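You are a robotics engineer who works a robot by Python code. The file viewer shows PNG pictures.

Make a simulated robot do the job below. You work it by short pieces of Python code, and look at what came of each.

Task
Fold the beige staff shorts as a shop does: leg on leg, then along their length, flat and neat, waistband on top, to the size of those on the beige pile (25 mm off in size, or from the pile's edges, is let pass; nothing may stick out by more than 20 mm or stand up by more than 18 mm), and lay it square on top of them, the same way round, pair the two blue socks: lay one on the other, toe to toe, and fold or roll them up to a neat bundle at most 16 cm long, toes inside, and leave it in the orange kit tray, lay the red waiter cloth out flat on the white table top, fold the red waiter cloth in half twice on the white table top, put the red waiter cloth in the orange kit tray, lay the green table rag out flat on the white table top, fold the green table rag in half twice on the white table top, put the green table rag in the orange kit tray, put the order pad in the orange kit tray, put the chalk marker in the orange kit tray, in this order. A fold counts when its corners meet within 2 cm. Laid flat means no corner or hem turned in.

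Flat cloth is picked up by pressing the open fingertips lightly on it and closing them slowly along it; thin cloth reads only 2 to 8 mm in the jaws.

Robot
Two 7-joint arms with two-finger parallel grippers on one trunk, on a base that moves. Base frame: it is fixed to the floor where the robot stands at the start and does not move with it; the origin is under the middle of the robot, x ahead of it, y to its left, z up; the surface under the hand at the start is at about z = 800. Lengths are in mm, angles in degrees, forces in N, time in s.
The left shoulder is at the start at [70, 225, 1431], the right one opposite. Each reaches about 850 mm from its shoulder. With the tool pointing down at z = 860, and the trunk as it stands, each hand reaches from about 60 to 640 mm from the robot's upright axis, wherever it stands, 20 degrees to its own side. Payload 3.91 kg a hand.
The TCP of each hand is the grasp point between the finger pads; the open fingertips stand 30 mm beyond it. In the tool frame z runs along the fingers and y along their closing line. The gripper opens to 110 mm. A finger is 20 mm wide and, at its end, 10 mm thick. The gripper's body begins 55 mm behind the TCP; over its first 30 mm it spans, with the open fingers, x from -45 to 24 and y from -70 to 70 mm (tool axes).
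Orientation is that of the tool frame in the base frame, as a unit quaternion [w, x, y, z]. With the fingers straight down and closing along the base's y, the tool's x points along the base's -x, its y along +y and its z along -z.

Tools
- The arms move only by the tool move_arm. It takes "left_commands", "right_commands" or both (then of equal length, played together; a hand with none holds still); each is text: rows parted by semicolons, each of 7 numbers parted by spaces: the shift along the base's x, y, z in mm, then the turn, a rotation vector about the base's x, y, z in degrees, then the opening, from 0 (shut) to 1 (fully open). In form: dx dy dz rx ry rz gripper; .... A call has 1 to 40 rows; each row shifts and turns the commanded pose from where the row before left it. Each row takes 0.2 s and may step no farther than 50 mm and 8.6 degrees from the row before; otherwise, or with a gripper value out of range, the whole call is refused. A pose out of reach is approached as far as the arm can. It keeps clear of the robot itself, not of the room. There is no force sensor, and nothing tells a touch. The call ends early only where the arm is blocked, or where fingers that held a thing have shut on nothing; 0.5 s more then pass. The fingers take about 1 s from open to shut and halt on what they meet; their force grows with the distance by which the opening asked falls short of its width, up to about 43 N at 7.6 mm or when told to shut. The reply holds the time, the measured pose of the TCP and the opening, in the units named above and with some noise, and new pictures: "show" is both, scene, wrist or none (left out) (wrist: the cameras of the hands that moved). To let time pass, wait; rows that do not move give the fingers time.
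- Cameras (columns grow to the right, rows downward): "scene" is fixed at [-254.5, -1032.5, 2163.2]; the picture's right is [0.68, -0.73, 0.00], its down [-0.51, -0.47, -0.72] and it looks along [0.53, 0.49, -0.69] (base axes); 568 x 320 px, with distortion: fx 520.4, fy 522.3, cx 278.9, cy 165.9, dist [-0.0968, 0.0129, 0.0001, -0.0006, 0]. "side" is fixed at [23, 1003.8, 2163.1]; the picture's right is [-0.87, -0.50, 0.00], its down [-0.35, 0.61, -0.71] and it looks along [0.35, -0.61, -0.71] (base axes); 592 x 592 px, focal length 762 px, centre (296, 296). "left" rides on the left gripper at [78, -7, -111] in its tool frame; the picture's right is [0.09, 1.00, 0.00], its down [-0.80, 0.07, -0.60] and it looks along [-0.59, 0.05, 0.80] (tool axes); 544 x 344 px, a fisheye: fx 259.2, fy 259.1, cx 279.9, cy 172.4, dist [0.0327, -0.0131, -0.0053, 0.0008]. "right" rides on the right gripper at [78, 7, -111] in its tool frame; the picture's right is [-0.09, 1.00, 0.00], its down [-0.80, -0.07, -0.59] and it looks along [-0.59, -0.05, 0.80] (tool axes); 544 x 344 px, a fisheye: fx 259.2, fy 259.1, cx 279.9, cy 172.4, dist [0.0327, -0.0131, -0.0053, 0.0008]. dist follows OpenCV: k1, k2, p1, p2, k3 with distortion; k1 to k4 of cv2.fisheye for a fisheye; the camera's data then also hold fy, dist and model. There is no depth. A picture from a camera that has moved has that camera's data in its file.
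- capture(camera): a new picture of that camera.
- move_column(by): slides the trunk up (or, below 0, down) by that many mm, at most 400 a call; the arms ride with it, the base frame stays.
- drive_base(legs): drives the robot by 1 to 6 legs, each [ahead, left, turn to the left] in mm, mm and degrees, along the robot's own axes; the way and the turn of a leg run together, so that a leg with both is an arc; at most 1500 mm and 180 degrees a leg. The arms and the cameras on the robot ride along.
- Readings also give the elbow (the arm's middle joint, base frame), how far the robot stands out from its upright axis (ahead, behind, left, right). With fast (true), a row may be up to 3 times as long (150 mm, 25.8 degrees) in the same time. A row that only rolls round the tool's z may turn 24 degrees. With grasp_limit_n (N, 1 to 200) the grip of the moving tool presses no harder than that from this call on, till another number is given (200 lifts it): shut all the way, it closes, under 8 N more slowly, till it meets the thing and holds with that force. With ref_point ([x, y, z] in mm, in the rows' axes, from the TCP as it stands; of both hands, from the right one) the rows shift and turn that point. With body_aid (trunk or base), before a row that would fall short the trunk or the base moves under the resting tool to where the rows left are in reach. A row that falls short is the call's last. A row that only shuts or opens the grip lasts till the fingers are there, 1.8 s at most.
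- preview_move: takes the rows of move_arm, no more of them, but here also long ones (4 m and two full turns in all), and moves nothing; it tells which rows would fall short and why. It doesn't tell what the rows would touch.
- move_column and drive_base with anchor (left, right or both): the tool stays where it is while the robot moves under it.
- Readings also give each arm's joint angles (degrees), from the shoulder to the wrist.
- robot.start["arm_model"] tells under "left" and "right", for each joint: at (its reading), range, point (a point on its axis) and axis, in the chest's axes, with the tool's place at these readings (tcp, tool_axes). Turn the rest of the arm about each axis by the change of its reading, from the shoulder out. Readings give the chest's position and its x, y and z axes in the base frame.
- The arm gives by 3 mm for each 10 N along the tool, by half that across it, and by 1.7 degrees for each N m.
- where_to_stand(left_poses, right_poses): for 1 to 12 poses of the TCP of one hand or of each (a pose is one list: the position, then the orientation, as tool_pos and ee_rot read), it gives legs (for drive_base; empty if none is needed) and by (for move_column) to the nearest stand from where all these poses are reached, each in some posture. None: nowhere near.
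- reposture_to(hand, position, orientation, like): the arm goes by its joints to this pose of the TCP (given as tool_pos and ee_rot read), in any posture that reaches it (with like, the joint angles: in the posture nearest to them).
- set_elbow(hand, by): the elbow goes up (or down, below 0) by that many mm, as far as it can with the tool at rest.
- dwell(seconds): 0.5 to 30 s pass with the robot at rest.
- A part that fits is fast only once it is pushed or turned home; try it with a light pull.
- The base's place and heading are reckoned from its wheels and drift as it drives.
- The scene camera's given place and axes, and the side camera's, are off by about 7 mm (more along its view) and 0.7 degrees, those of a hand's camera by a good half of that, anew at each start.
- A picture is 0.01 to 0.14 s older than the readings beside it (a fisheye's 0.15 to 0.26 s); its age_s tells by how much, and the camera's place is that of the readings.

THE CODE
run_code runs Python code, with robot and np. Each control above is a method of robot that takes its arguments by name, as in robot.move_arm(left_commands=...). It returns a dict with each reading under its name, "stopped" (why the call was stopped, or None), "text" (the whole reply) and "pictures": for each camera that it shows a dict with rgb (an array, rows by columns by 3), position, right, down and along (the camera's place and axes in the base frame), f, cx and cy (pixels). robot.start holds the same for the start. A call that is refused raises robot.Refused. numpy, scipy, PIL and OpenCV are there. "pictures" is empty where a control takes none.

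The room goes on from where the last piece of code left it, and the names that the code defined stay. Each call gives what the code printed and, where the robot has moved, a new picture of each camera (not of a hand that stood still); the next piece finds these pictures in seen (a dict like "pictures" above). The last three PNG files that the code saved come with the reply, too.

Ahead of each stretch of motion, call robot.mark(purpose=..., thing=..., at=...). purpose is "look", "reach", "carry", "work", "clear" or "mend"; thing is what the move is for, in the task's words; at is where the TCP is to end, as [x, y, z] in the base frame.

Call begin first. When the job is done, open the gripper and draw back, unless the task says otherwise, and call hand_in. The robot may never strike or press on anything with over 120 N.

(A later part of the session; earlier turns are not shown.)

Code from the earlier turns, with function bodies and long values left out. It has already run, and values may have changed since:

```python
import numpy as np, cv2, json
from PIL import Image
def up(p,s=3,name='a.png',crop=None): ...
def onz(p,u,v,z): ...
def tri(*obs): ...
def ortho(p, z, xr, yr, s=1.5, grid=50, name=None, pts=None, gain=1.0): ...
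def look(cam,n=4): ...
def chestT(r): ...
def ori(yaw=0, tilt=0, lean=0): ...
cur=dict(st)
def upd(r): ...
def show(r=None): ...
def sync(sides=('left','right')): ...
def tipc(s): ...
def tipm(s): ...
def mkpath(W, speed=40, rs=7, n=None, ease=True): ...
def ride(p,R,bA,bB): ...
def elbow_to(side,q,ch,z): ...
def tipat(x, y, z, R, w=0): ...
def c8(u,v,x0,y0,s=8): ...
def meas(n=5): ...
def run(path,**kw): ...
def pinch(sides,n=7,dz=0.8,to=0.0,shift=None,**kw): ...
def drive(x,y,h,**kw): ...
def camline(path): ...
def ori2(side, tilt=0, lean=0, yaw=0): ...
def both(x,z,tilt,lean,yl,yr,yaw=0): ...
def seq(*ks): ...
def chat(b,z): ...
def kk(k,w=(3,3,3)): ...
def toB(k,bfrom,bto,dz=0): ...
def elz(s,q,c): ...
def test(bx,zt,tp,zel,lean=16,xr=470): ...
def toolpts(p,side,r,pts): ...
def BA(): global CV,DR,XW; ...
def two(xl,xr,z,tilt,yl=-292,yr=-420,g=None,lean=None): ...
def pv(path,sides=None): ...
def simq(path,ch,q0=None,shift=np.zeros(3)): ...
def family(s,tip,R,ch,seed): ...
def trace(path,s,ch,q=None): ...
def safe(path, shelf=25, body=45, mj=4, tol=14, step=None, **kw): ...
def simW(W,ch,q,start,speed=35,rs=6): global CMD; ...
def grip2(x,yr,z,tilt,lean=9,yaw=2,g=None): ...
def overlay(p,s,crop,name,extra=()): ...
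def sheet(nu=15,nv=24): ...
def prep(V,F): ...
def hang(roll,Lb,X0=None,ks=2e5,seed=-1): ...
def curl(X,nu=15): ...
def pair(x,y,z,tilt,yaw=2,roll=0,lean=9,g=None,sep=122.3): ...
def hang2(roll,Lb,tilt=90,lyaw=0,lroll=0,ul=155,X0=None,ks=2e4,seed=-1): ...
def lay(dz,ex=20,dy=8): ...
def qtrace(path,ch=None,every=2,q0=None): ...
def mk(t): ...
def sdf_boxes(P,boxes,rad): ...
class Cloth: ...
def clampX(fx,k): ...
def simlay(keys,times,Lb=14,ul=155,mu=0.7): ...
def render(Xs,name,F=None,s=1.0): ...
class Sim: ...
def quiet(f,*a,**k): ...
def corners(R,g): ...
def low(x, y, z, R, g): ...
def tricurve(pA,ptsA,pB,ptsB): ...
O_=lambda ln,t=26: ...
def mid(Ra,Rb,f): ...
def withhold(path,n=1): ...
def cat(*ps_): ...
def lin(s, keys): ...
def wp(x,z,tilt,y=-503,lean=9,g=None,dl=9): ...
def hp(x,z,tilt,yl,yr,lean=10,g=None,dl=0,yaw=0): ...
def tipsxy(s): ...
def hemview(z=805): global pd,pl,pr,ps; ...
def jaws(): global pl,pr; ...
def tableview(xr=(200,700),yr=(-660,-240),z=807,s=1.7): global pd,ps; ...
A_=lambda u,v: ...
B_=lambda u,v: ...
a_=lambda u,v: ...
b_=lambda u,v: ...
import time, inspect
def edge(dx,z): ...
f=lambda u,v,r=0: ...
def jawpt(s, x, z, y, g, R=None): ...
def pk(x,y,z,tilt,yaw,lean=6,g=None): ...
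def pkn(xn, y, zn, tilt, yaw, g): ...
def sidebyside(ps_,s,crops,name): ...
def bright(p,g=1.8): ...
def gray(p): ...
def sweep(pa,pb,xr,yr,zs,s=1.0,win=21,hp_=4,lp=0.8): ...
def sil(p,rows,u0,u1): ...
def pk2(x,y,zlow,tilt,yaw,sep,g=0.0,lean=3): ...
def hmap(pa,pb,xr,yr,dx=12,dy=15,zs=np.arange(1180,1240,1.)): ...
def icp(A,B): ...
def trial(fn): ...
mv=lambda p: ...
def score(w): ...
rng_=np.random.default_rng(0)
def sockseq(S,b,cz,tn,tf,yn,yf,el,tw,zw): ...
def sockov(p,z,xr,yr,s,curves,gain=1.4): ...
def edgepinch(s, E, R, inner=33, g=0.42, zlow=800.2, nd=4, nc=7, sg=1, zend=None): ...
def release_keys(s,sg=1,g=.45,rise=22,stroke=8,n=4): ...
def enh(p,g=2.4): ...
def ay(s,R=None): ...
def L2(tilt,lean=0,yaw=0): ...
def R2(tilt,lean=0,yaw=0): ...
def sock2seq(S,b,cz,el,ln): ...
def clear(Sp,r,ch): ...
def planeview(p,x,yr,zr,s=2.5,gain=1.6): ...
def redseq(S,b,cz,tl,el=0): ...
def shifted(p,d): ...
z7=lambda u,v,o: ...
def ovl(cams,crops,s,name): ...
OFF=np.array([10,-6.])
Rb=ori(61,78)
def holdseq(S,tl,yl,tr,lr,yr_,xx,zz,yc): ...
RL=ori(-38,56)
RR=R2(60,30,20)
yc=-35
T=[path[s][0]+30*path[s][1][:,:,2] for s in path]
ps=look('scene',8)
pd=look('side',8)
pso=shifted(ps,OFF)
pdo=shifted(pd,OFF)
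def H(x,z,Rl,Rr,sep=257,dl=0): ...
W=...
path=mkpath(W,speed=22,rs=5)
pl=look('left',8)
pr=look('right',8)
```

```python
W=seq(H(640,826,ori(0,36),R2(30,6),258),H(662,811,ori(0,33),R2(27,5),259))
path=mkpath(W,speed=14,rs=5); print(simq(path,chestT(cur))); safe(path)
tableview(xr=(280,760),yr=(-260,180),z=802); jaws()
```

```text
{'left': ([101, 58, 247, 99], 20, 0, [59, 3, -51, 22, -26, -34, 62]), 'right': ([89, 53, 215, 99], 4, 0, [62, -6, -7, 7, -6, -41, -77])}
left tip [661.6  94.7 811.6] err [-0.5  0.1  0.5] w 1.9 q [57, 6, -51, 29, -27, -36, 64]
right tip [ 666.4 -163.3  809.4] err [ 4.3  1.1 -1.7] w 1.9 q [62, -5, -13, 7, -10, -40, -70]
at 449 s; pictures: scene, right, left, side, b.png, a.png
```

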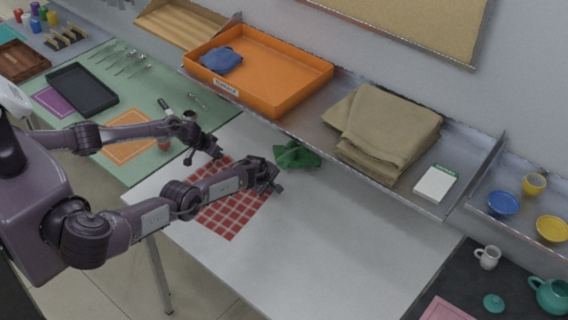

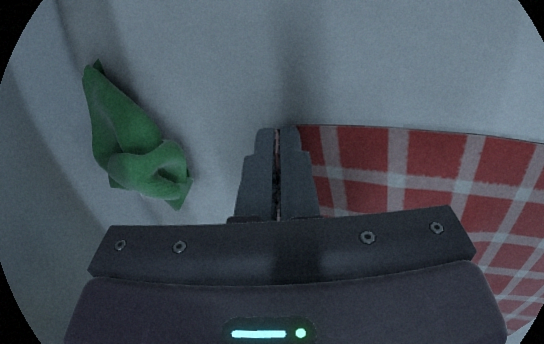

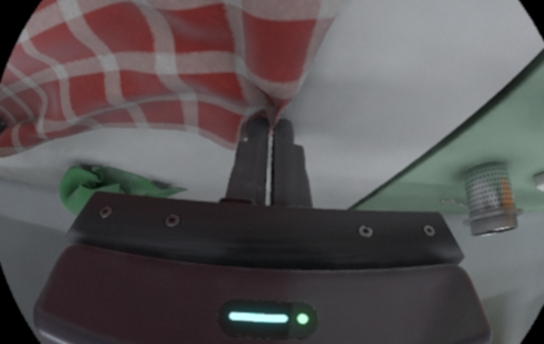

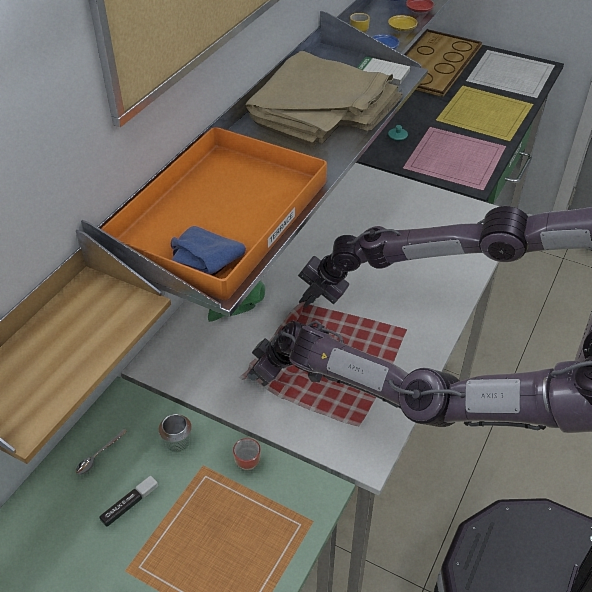

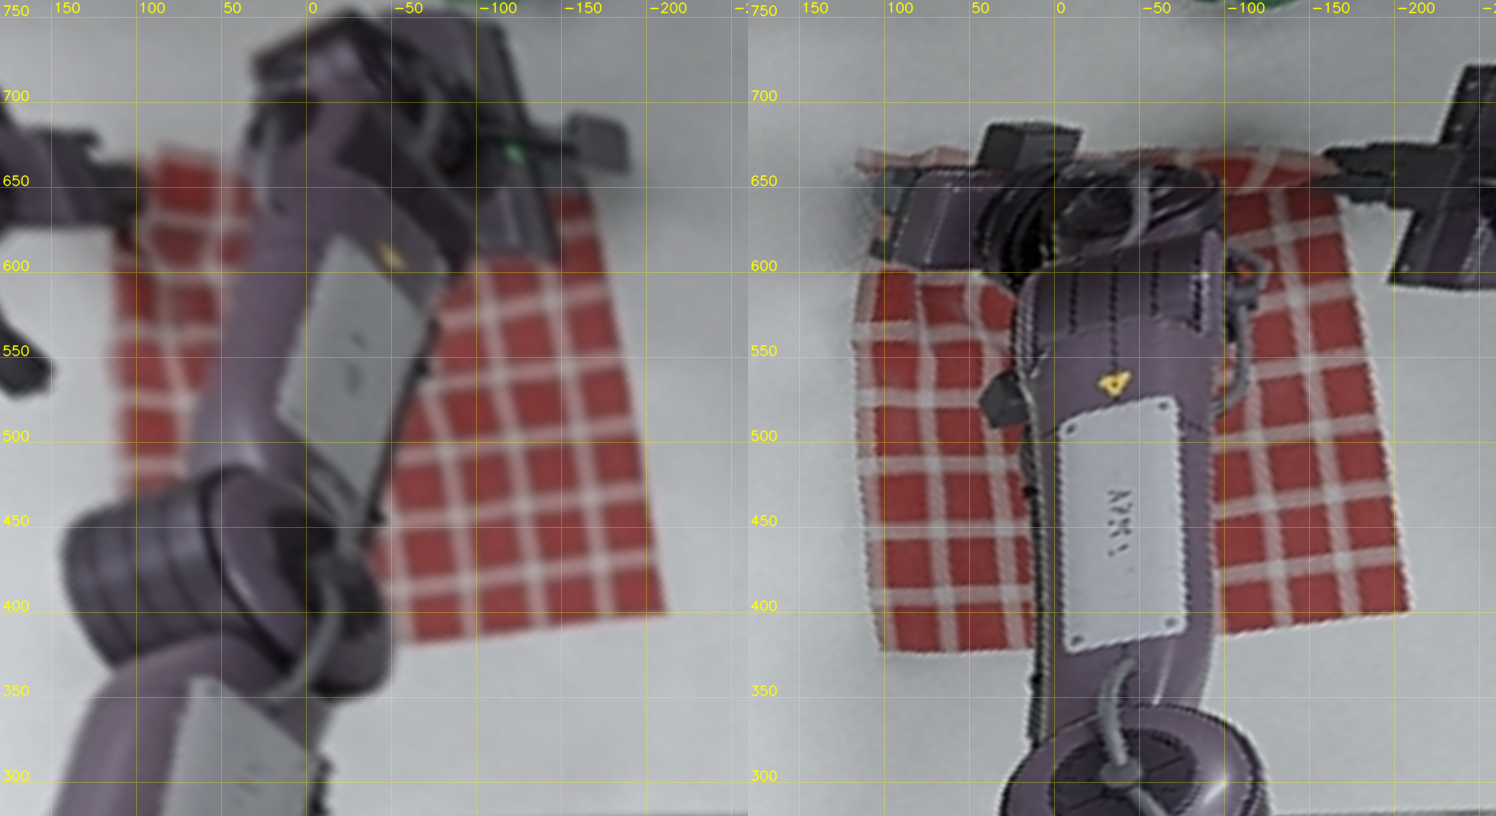

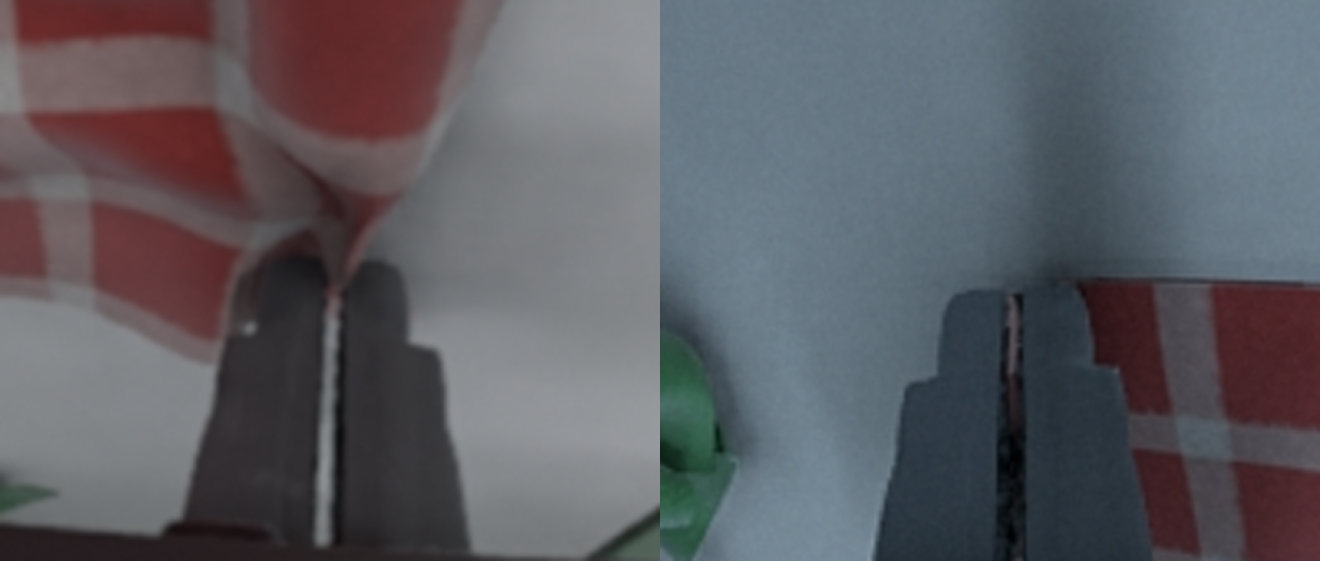

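```python
sync()
path=mkpath({'left':[((668,102,820),ori(0,37),0),((674,108,812),ori(0,38),0)],'right':[((663,-171,818),R2(32,5),0),((663,-178,812),R2(33,5),0)]},speed=8,rs=4); print(simq(path,chestT(cur))); safe(path)
tableview(xr=(280,760),yr=(-260,180),z=802); jaws()
```

```text
{'left': ([103, 47, 239, 99], 24, 0, [57, 6, -53, 26, -21, -31, 62]), 'right': ([91, 44, 215, 99], 7, 0, [53, 4, -31, 27, -22, -38, -47])}
left tip [673.8 106.5 812.2] err [-0.1 -1.4  0.3] w 1.9 q [55, 8, -52, 30, -22, -33, 63]
right tip [ 659.1 -178.4  812.5] err [-3.7 -0.5  0.6] w 1.9 q [49, 4, -27, 34, -21, -42, -50]
at 450 s; pictures: scene, right, left, side, b.png, a.png
```

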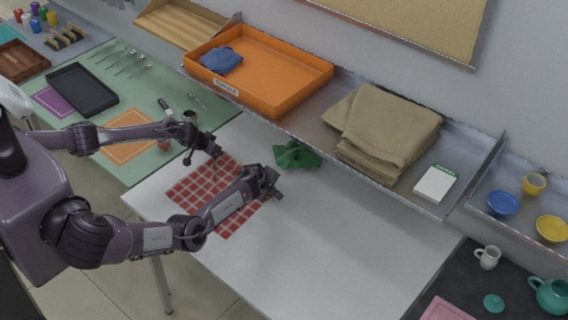

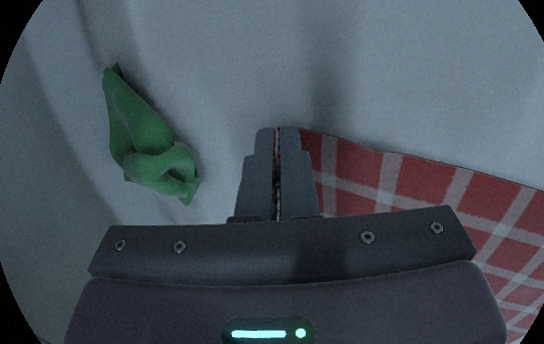

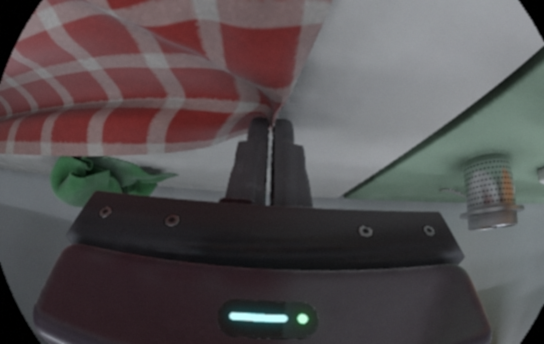

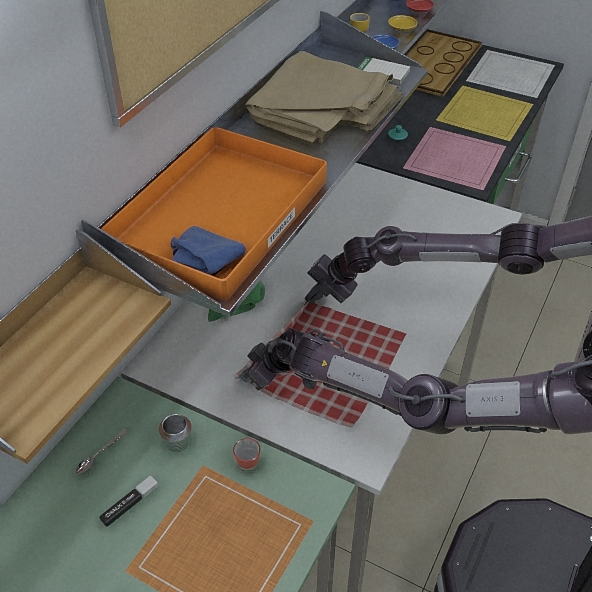

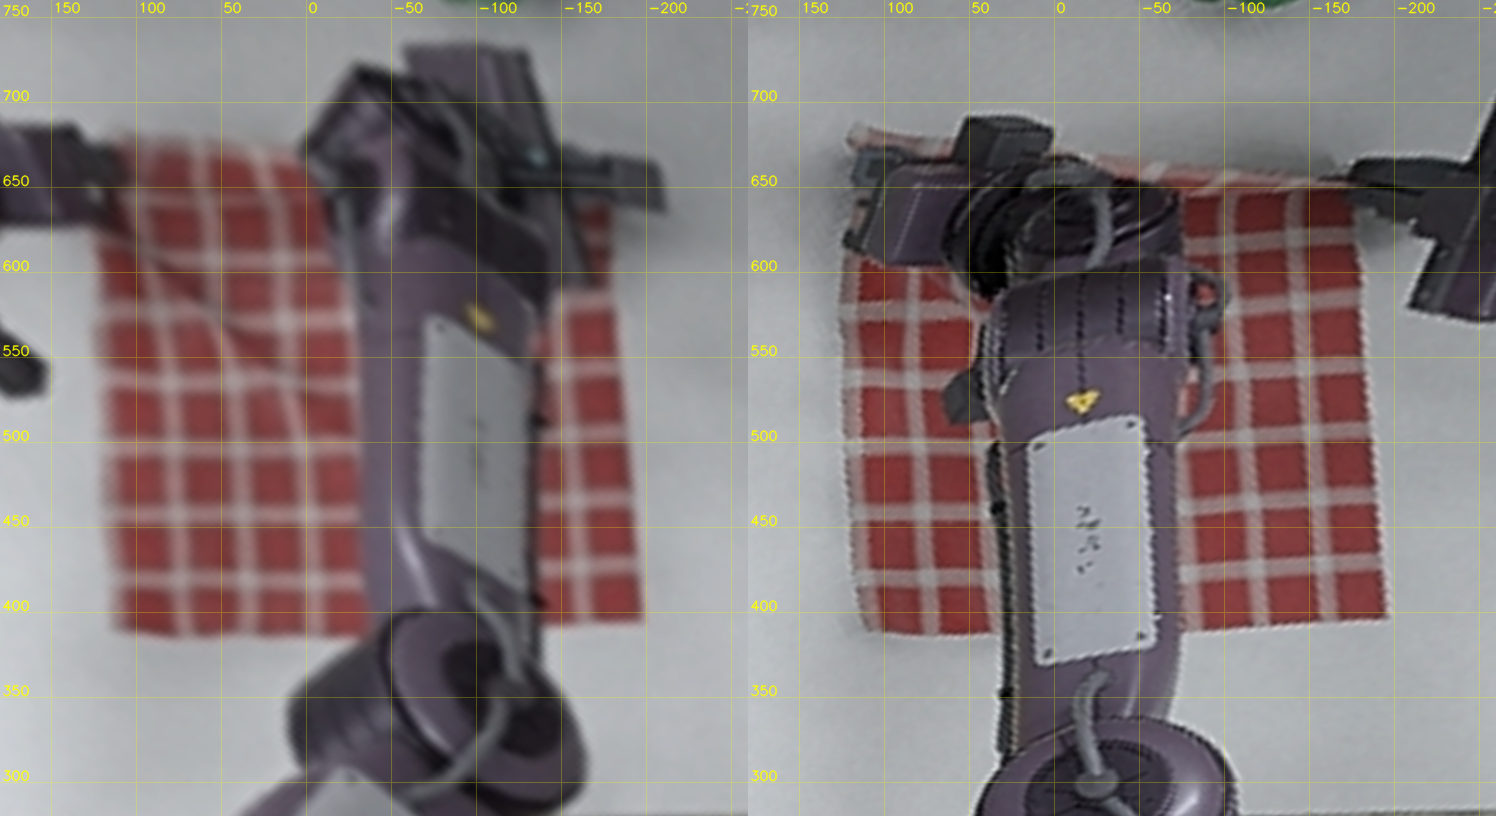

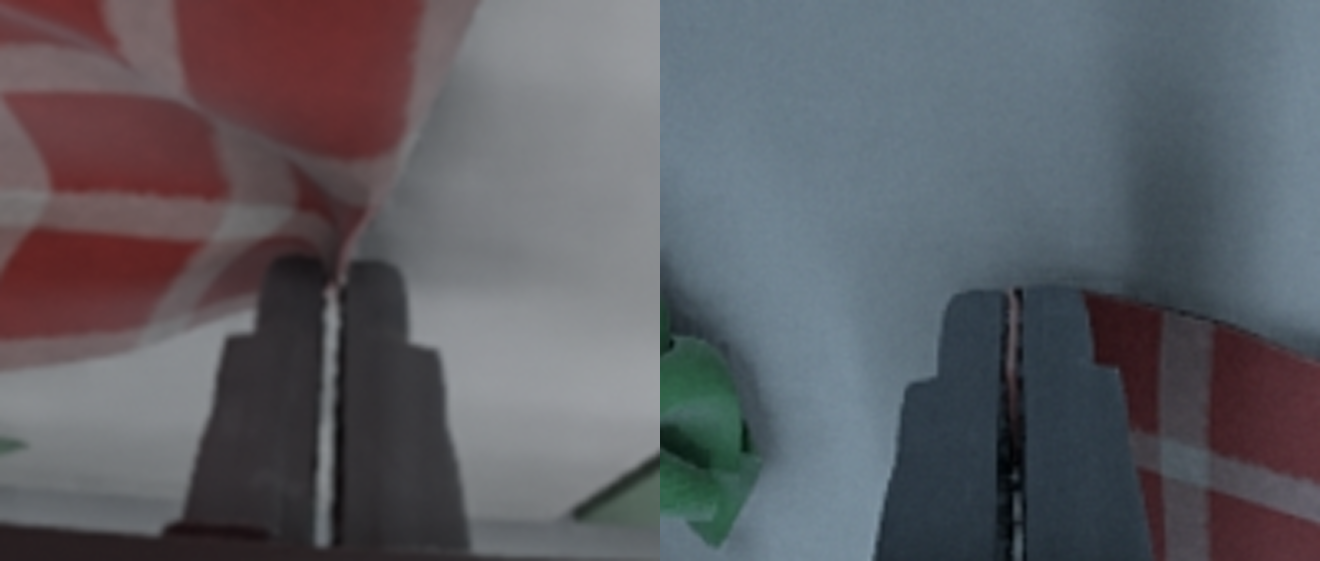

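```python
def nearpt(s,xn,y,zn,R,g):
    # (xn,zn): inner tip of the finger nearer the robot (closing along x)
    a=R[:,1]*np.sign(R[0,1]); return (np.array([xn,y,zn])+a*55*g,R,g)
robot.mark(purpose='clear',thing='red waiter cloth',at=[620,-35,900])
Rl=ori(0,38); tl=tipc('left')
kl=[(tl+[0,7,0],Rl,.13,2),(tl+[0,16,3],Rl,.3,3),(tl+[0,20,22],Rl,.3,3),(tl+[-10,20,45],Rl,.3,2)]
kr=[nearpt('right',660,-178,812,R2(35,5),.2)+(2,),nearpt('right',662,-178,814,R2(47,5),.55)+(3,),nearpt('right',688,-178,813,R2(50,5),.55)+(3,),nearpt('right',684,-178,845,R2(50,5),.5)+(2,)]
path={**lin('left',kl),**lin('right',kr)}; print(simq(path,chestT(cur))); safe(path)
jaws(); tableview(xr=(280,760),yr=(-260,180),z=802)
```

```text
{'left': ([82, 47, 239, 99], 24, 0, [54, 16, -50, 45, -29, -40, 67]), 'right': ([100, 35, 214, 99], 24, 0, [47, 7, -33, 40, -9, -31, -52])}
left tip [662.8 127.1 857.4] err [-1.1 -0.8  0.5] w 32.8 q [54, 17, -52, 48, -30, -40, 70]
right tip [ 696.7 -179.2  867.2] err [-4.9 -1.3  1.2] w 54.8 q [45, 8, -33, 45, -10, -33, -51]
at 454 s; pictures: scene, right, left, side, a.png, b.png
```

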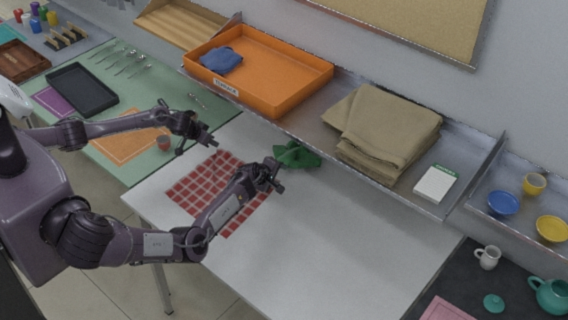

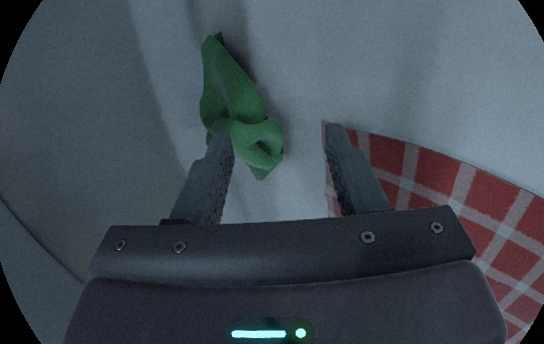

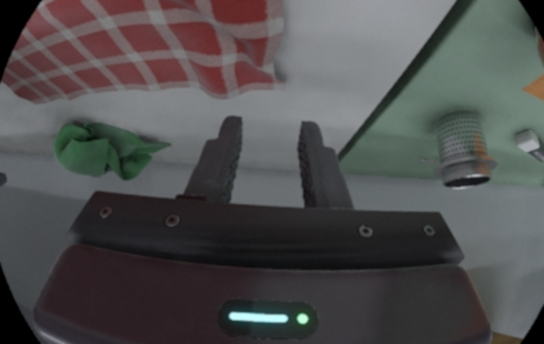

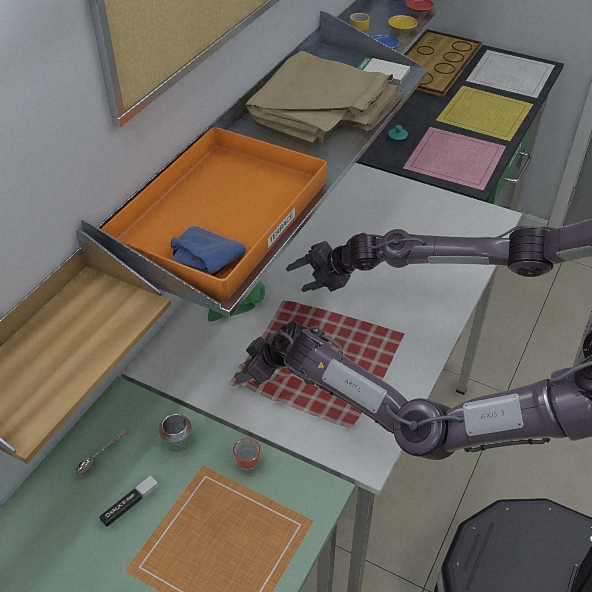

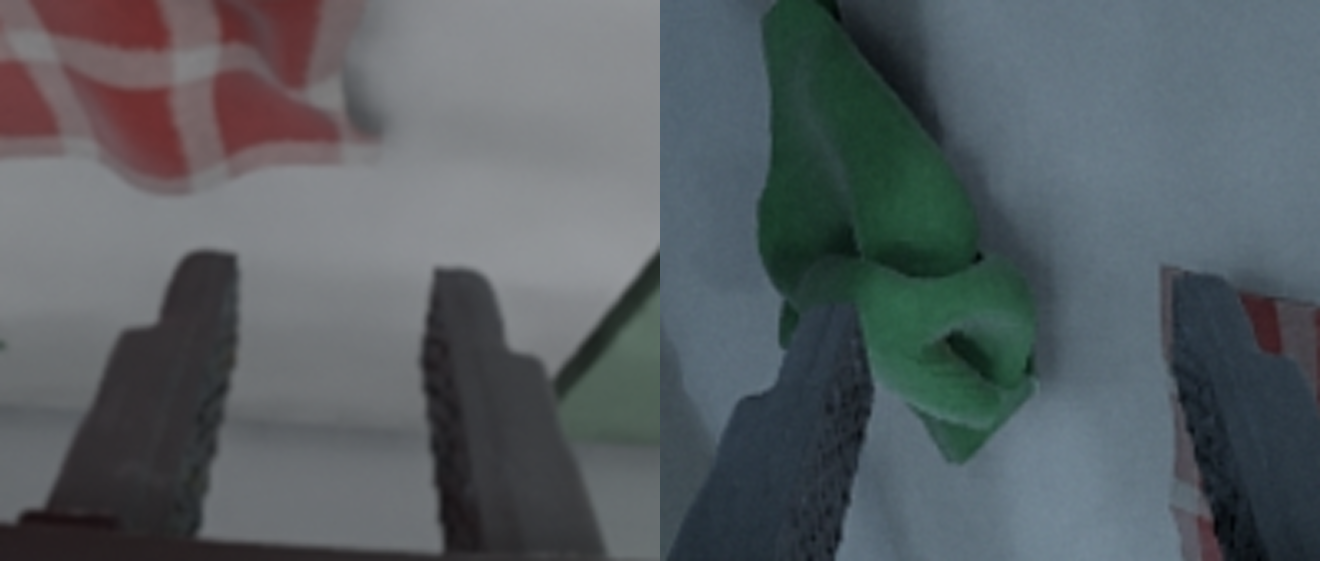

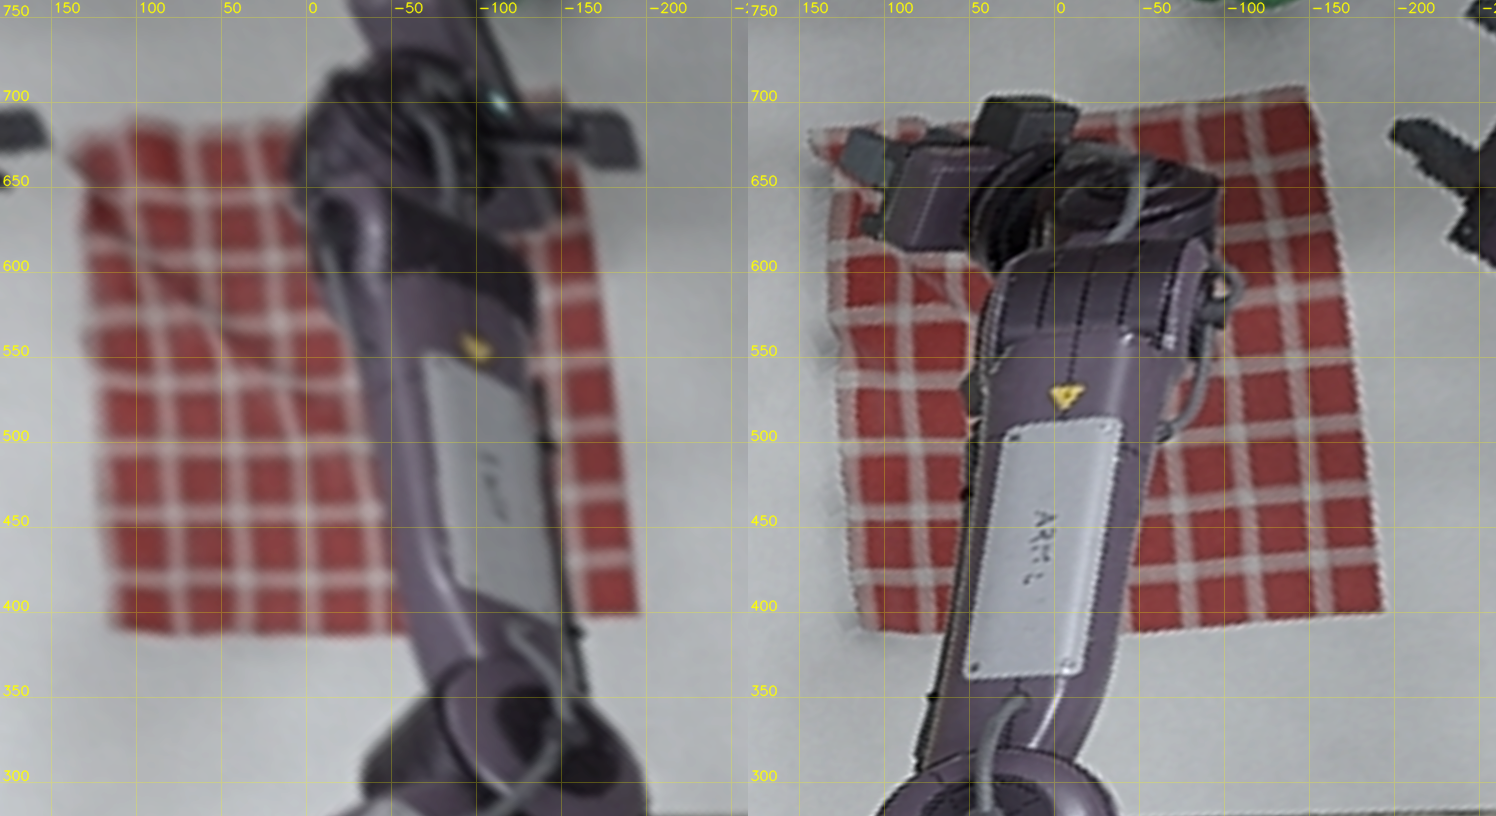

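```python
for tl_,ln in((2,3),(2,10)):
    S=Sim(); S.arms({'left':[((540,115,900),ori(-45,25),.38),((412,95,850),L2(tl_,ln),.38),((412,95,803),L2(tl_,ln),.38)]},'l')
    S.arms({'right':[nearpt('right',707,-142,812,R2(46,4),.3),nearpt('right',724,-166,808,R2(46,4),.3)]},'r')
    S.arms({'right':[((600,-170,900),R2(30,5),.38),((420,-182,850),R2(4,ln),.38),((420,-182,803),R2(4,ln),.38)]},'r2')
    S.arms({'left':[((470,100,890),L2(15,5),0),((560,105,915),L2(25,5),0),((680,125,812),L2(34,5),0)],'right':[((480,-175,890),R2(15,5),0),((570,-165,915),R2(25,5),0),((695,-148,812),R2(38,5),0)]},'fold')
```

```text
l l [412, 95, 803] ([75, 76, 258, 99], 0, 0, [58, 29, -73, 73, -77, -25, 36]) elb [199, 312, 1140] gap 218
r r [735, -166, 820] ([108, 38, 208, 93], 7, 28, [54, -6, -10, 17, 0, -25, -80]) elb [220, -232, 1120] gap 209
r2 r [420, -182, 803] ([61, 51, 203, 37], 14, 10, [12, -4, -7, 86, -3, -94, -80]) elb [49, -244, 990] gap 189
fold l [680, 125, 812] ([56, 42, 212, 99], 4, 0, [62, 0, -27, 7, -19, -29, -56]) elb [239, 175, 1154] gap 198
fold r [695, -148, 812] ([55, 39, 211, 37], 15, 8, [54, -7, -7, 18, 0, -34, -81]) elb [219, -228, 1121] gap 198
l l [412, 95, 803] ([74, 76, 257, 99], 0, 0, [50, 31, -61, 73, -77, -26, 28]) elb [176, 323, 1115] gap 233
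r r [735, -166, 820] ([108, 38, 208, 93], 7, 28, [54, -6, -10, 17, 0, -25, -80]) elb [220, -232, 1120] gap 226
r2 r [420, -182, 803] ([61, 51, 203, 18], 12, 10, [11, -10, 4, 86, -7, -93, -85]) elb [43, -216, 992] gap 223
fold l [680, 125, 812] ([56, 42, 212, 99], 3, 0, [62, 0, -27, 7, -19, -29, -56]) elb [239, 175, 1154] gap 198
fold r [695, -148, 812] ([55, 39, 211, 22], 13, 8, [54, -7, -7, 18, 0, -34, -81]) elb [219, -228, 1121] gap 198
at 454 s; pictures: none, as the robot has not moved
```

```python
def foldseq(S,bx,cz,ln,el,er,te):
    S.drive(bx,-30,0)
    if cz: S.col(cz,anchor=('left','right'))
    S.arms({'left':[((540,115,900),ori(-45,25),.38),((430,95,860),L2(12,ln),.38)]},'l')
    if el: S.elbow('left',S.z-el)
    S.arms({'left':[((412,95,803),L2(2,ln),.38)]},'l')
    S.arms({'right':[nearpt('right',707,-142,812,R2(44,4),.3),nearpt('right',724,-166,808,R2(44,4),.3)]},'r')
    S.arms({'right':[((600,-170,900),R2(30,5),.38),((435,-182,860),R2(12,ln),.38)]},'r2')
    if er: S.elbow('right',S.z-er)
    S.arms({'right':[((420,-182,803),R2(3,ln),.38)]},'r2')
    S.arms({'left':[((470,100,890),L2(20,5),0),((560,105,915),L2(28,5),0),((680,125,812),L2(te,5),0)],'right':[((480,-175,890),R2(20,5),0),((570,-165,915),R2(28,5),0),((695,-148,812),R2(te,5),0)]},'fold')
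def score2(w): return min(w['shelf']-25,w['table'],w['body']-35,(w['mj']-4)*3,w['gap']-30)-5*w['err']
res=[]; t0=time.time()
while time.time()-t0<50:
    a=(int(rng_.uniform(-80,-20)),int(rng_.choice([0,0,40,-40])),int(rng_.uniform(0,12)),int(rng_.choice([0,0,100,220,260])),int(rng_.choice([0,0,100,220,260])),int(rng_.uniform(24,36)))
    w,log=quiet(trial,lambda S:foldseq(S,*a)); res.append((score2(w),a,w))
res.sort(key=lambda r:-r[0]); print(len(res))
for r in res[:8]: print(r)
for r in [r for r in res if r[1][1]==0 and r[1][3]==0 and r[1][4]==0][:3]: print(r)
S=Sim(); foldseq(S,*res[0][1])
```

```text
366
(4, (-45, 40, 3, 0, 0, 32), {'shelf': 45, 'table': 31, 'body': 39, 'mj': 8, 'err': 0, 'gap': 183})
(4, (-40, 40, 3, 0, 0, 27), {'shelf': 32, 'table': 31, 'body': 39, 'mj': 8, 'err': 0, 'gap': 184})
(4, (-33, 40, 2, 0, 0, 28), {'shelf': 34, 'table': 31, 'body': 39, 'mj': 6, 'err': 0, 'gap': 180})
(2, (-31, 40, 1, 0, 0, 26), {'shelf': 27, 'table': 31, 'body': 41, 'mj': 5, 'err': 0, 'gap': 180})
(1, (-21, 40, 3, 0, 0, 35), {'shelf': 30, 'table': 31, 'body': 36, 'mj': 7, 'err': 0, 'gap': 184})
(-1, (-28, 40, 4, 0, 0, 28), {'shelf': 34, 'table': 31, 'body': 34, 'mj': 8, 'err': 0, 'gap': 184})
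(-6, (-23, 40, 5, 0, 0, 24), {'shelf': 19, 'table': 31, 'body': 30, 'mj': 9, 'err': 0, 'gap': 184})
(-8, (-35, 40, 6, 0, 0, 31), {'shelf': 38, 'table': 31, 'body': 27, 'mj': 10, 'err': 0, 'gap': 184})
(-17, (-55, 0, 1, 0, 0, 26), {'shelf': 26, 'table': 31, 'body': 18, 'mj': 0, 'err': 0, 'gap': 174})
(-19, (-55, 0, 2, 0, 0, 32), {'shelf': 48, 'table': 31, 'body': 16, 'mj': 0, 'err': 0, 'gap': 184})
(-20, (-52, 0, 2, 0, 0, 29), {'shelf': 37, 'table': 31, 'body': 15, 'mj': 0, 'err': 0, 'gap': 183})
drive l [723, 140, 857] ([45, 98, 193, 99], 40, 0, [54, 17, -52, 48, -30, -40, 70]) elb [267, 271, 1116] gap 184
drive r [760, -166, 866] ([76, 74, 167, 99], 31, 0, [45, 8, -33, 45, -10, -33, -51]) elb [247, -287, 1079] gap 184
col l [723, 140, 857] ([46, 92, 190, 99], 34, 0, [54, 13, -54, 36, -24, -33, 66]) elb [271, 245, 1153] gap 185
col r [760, -166, 866] ([81, 65, 161, 99], 24, 0, [49, 3, -34, 27, -7, -22, -53]) elb [264, -258, 1136] gap 185
l l [430, 95, 860] ([48, 99, 204, 99], 8, 0, [47, 36, -66, 95, -76, -40, 43]) elb [216, 358, 1152] gap 225
l l [412, 95, 803] ([134, 76, 412, 99], 8, 0, [46, 31, -68, 82, -75, -35, 37]) elb [223, 335, 1139] gap 233
r r [736, -166, 819] ([95, 31, 177, 94], 14, 0, [51, -1, -34, 17, -8, -21, -53]) elb [269, -238, 1144] gap 213
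r2 r [435, -182, 860] ([57, 50, 188, 40], 18, 0, [4, -4, 4, 99, -58, -91, -36]) elb [67, -235, 1021] gap 196
r2 r [420, -182, 803] ([173, 75, 406, 41], 18, 0, [6, -3, 3, 87, -56, -90, -37]) elb [77, -240, 1023] gap 186
fold l [680, 125, 812] ([51, 46, 208, 99], 8, 0, [57, 15, -73, 37, -32, -21, -3]) elb [276, 255, 1163] gap 183
fold r [695, -148, 812] ([48, 46, 193, 39], 18, 0, [47, 2, -32, 29, -18, -37, -48]) elb [257, -254, 1127] gap 183
at 454 s; pictures: none, as the robot has not moved
```

```python
robot.mark(purpose='reach',thing='red waiter cloth',at=[410,95,833])
S=Sim(); S.drive(-45,-35,0,anchor=('left','right')); S.col(40,anchor=('left','right')); S.arms({'left':[((540,115,900),ori(-45,25),.38),((420,97,850),L2(8,3),.38),((412,95,803),L2(2,3),.38)]},'l')
drive(-45,-35,0,anchor='both'); upd(robot.move_column(by=40,anchor='both')); sync(); show()
path=mkpath({'left':[((540,115,900),ori(-45,25),.38),((420,97,850),L2(8,3),.38)]},speed=34,rs=7); print(simq(path,chestT(cur))); safe(path,body=35)
tableview(xr=(280,760),yr=(-260,180),z=802); pl=look('left',8); pr=look('right',8)
Image.fromarray(np.hstack([ortho(pl,802,(330,560),(-60,170),3,25,gain=1.3),ortho(pr,802,(560,790),(-230,0),3,25,gain=1.5)])).save('a.png')
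```

```text
drive l [664, 128, 857] ([82, 92, 249, 99], 40, 0, [45, 25, -51, 67, -32, -47, 77]) elb [231, 305, 1091] gap 185
drive r [702, -178, 866] ([100, 65, 220, 99], 30, 0, [33, 15, -32, 64, -9, -39, -49]) elb [200, -326, 1043] gap 185
col l [664, 128, 857] ([82, 92, 249, 99], 46, 0, [44, 23, -55, 61, -26, -42, 74]) elb [231, 295, 1125] gap 185
col r [702, -178, 866] ([100, 65, 220, 99], 36, 0, [33, 13, -35, 57, -6, -33, -50]) elb [202, -316, 1082] gap 185
l l [412, 95, 803] ([76, 76, 258, 99], 6, 0, [46, 32, -68, 82, -75, -34, 37]) elb [221, 334, 1141] gap 221
left [642.1, 126.8, 881.8] w 32.8 q [44.2, 25.9, -49.7, 69.1, -32.5, -47.7, 76.6]
right [671.9, -183.4, 887.3] w 54.8 q [32.1, 16.0, -32.2, 67.5, -10.0, -40.6, -47.8]
base [-46.8, -35.2, -0.4] chest [-42.9, -34.8, 1277.9] t 455.6
left [642.6, 126.4, 881.1] w 32.8 q [43.4, 24.3, -53.7, 63.6, -26.0, -43.5, 73.8]
right [673.1, -183.1, 886.7] w 54.8 q [32.4, 14.3, -34.4, 60.2, -6.7, -34.6, -49.2]
base [-46.8, -35.2, -0.4] chest [-41.8, -34.7, 1317.6] t 456.9
{'left': ([77, 99, 261, 99], 5, 0, [47, 36, -65, 92, -78, -38, 42])}
left tip [421.9  97.  849.2] err [ 1.9  0.1 -0.8] w 41.8 q [52, 38, -73, 94, -74, -34, 45]
at 461 s; pictures: scene, left, side, b.png, a.png
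```

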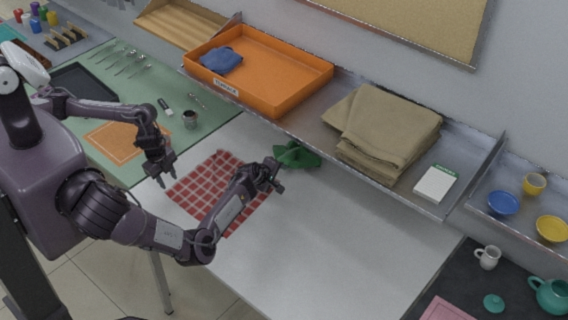

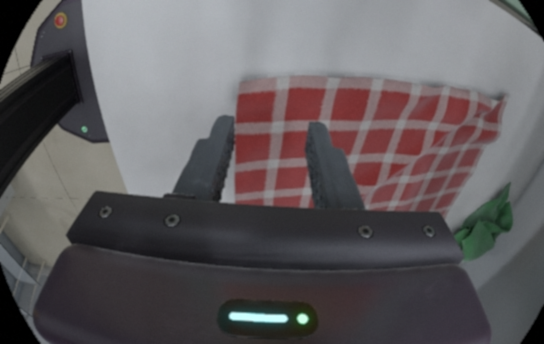

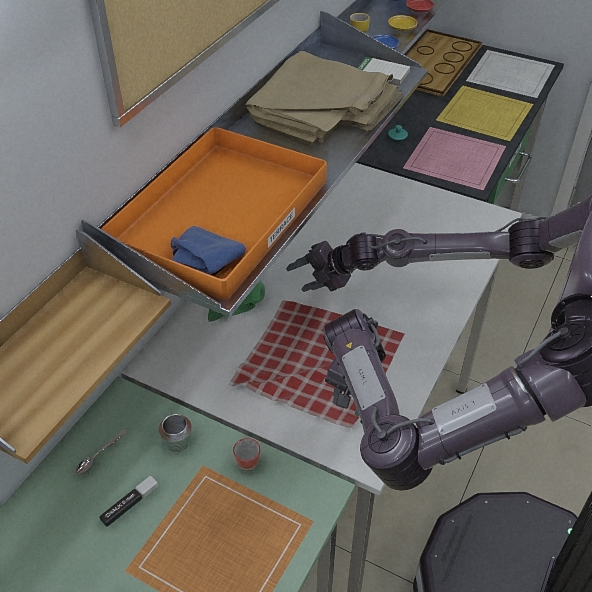

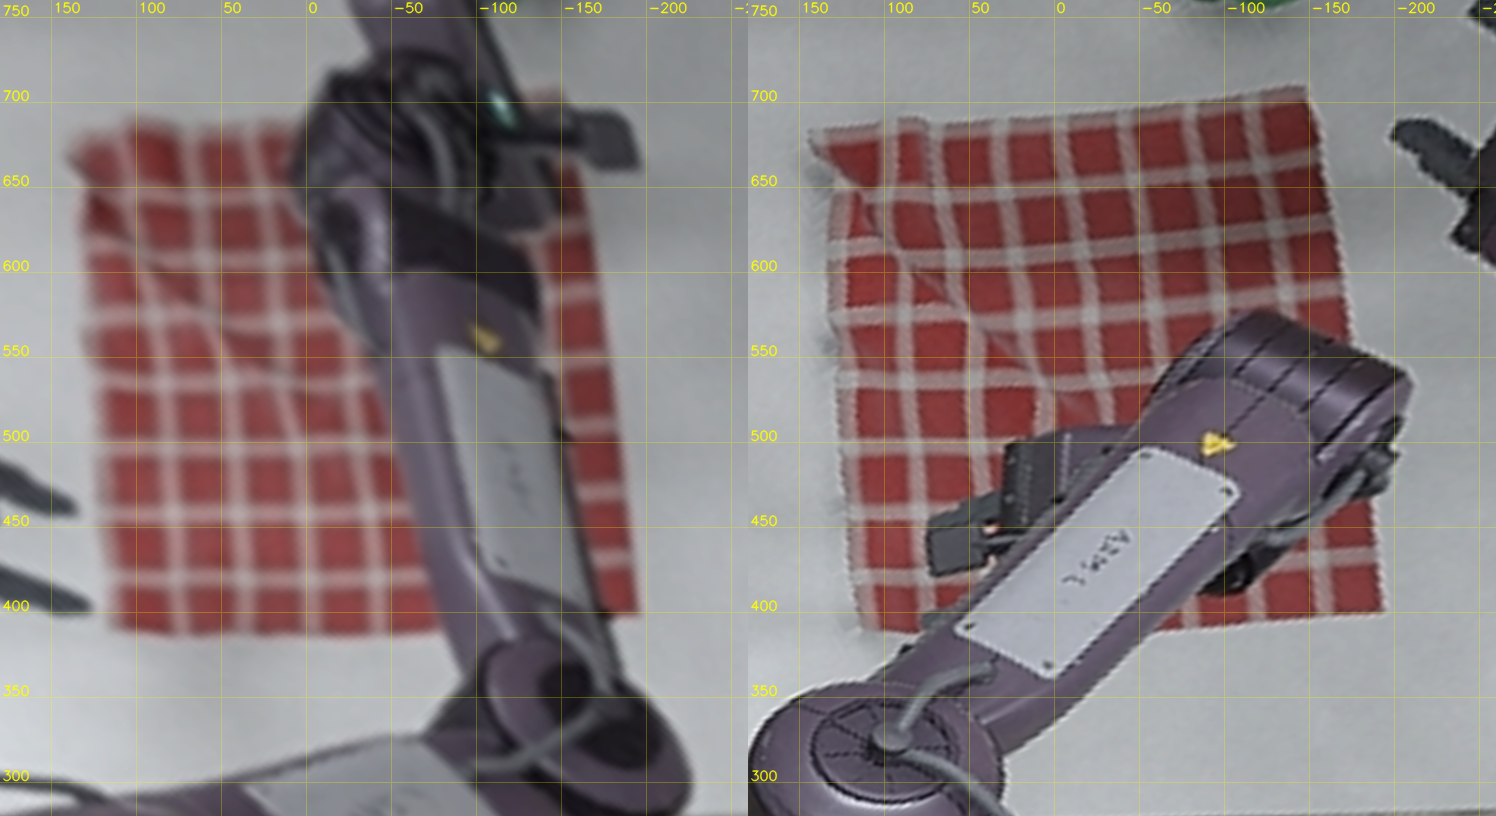

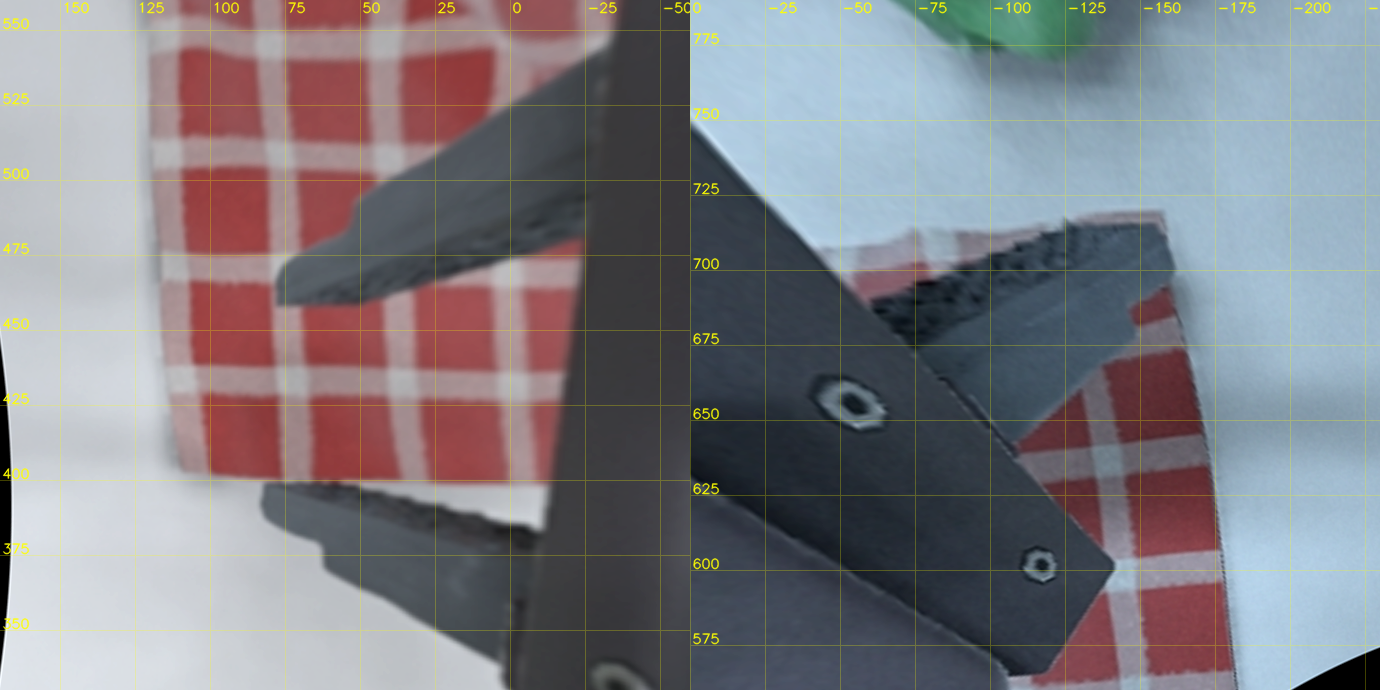

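```python
robot.mark(purpose='work',thing='red waiter cloth',at=[700,-165,840])
Rl=L2(1.5,3); Rr=R2(40,3)
def fingpt(x,y,zlow,R,g):
    # waypoint whose lowest fingertip edge is centred at (x,y), lowest corner at zlow
    c=corners(R,g); i=np.argsort(c[:,2])[:2]; m=c[i].mean(0); return (np.array([x-m[0],y-m[1],zlow-c[:,2].min()]),R,g)
pl_=low(409,95,800.0,Rl,.36)
kl=[(np.array(pl_[0])+[0,0,12],Rl,.36,3),pl_+(2,),pl_+(1,),pl_+(5,),pl_+(1,)]
kr=[fingpt(700,-143,815,Rr,.3)+(3,),fingpt(702,-143,800.8,Rr,.3)+(2,),fingpt(702,-143,800.8,Rr,.3)+(1,),fingpt(717,-166,800.8,Rr,.3)+(5,),fingpt(717,-166,812,Rr,.3)+(1,)]
path={**lin('left',kl),**lin('right',kr)}; print(simq(path,chestT(cur))); safe(path,body=35)
tableview(xr=(280,760),yr=(-260,180),z=802)
```

```text
{'left': ([133, 75, 414, 99], 9, 0, [50, 32, -75, 82, -73, -30, 40]), 'right': ([81, 37, 168, 90], 2, 38, [58, -7, -10, 5, 0, -23, -78])}
{'left': ([133, 75, 414, 99], 9, 0, [50, 32, -75, 82, -73, -30, 40]), 'right': ([81, 37, 168, 90], 2, 38, [58, -7, -10, 5, 0, -23, -78])}
Traceback (most recent call last):
  File "code243", line 9, in <module>
    path={**lin('left',kl),**lin('right',kr)}; print(simq(path,chestT(cur))); safe(path,body=35)
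                                                                              ~~~~^^^^^^^^^^^^^^
  File "code59", line 6, in safe
    if bad: print(o); raise RuntimeError('margins')
                      ^^^^^^^^^^^^^^^^^^^^^^^^^^^^^
RuntimeError: margins
at 461 s; pictures: none, as the robot has not moved
```

```python
Rr=R2(48,3)
kr=[fingpt(684,-140,815,Rr,.2)+(3,),fingpt(686,-140,800.8,Rr,.2)+(2,),fingpt(686,-140,800.8,Rr,.2)+(1,),fingpt(701,-163,800.8,Rr,.2)+(5,),fingpt(699,-163,814,Rr,.2)+(1,)]
path={**lin('left',kl),**lin('right',kr)}; print(simq(path,chestT(cur))); safe(path,body=35)
tableview(xr=(280,760),yr=(-260,180),z=802)
```

```text
{'left': ([133, 75, 414, 99], 9, 0, [50, 32, -75, 82, -73, -30, 40]), 'right': ([108, 20, 205, 90], 27, 0, [40, 6, -38, 40, -3, -28, -50])}
left tip [411.5  95.1 801.4] err [2.4 0.1 0. ] w 38.9 q [50, 33, -75, 83, -73, -30, 40]
right tip [ 712.8 -163.8  829.6] err [-0.2 -0.8 -0.3] w 21.8 q [39, 7, -38, 43, -3, -29, -50]
at 464 s; pictures: scene, right, left, side, b.png
```

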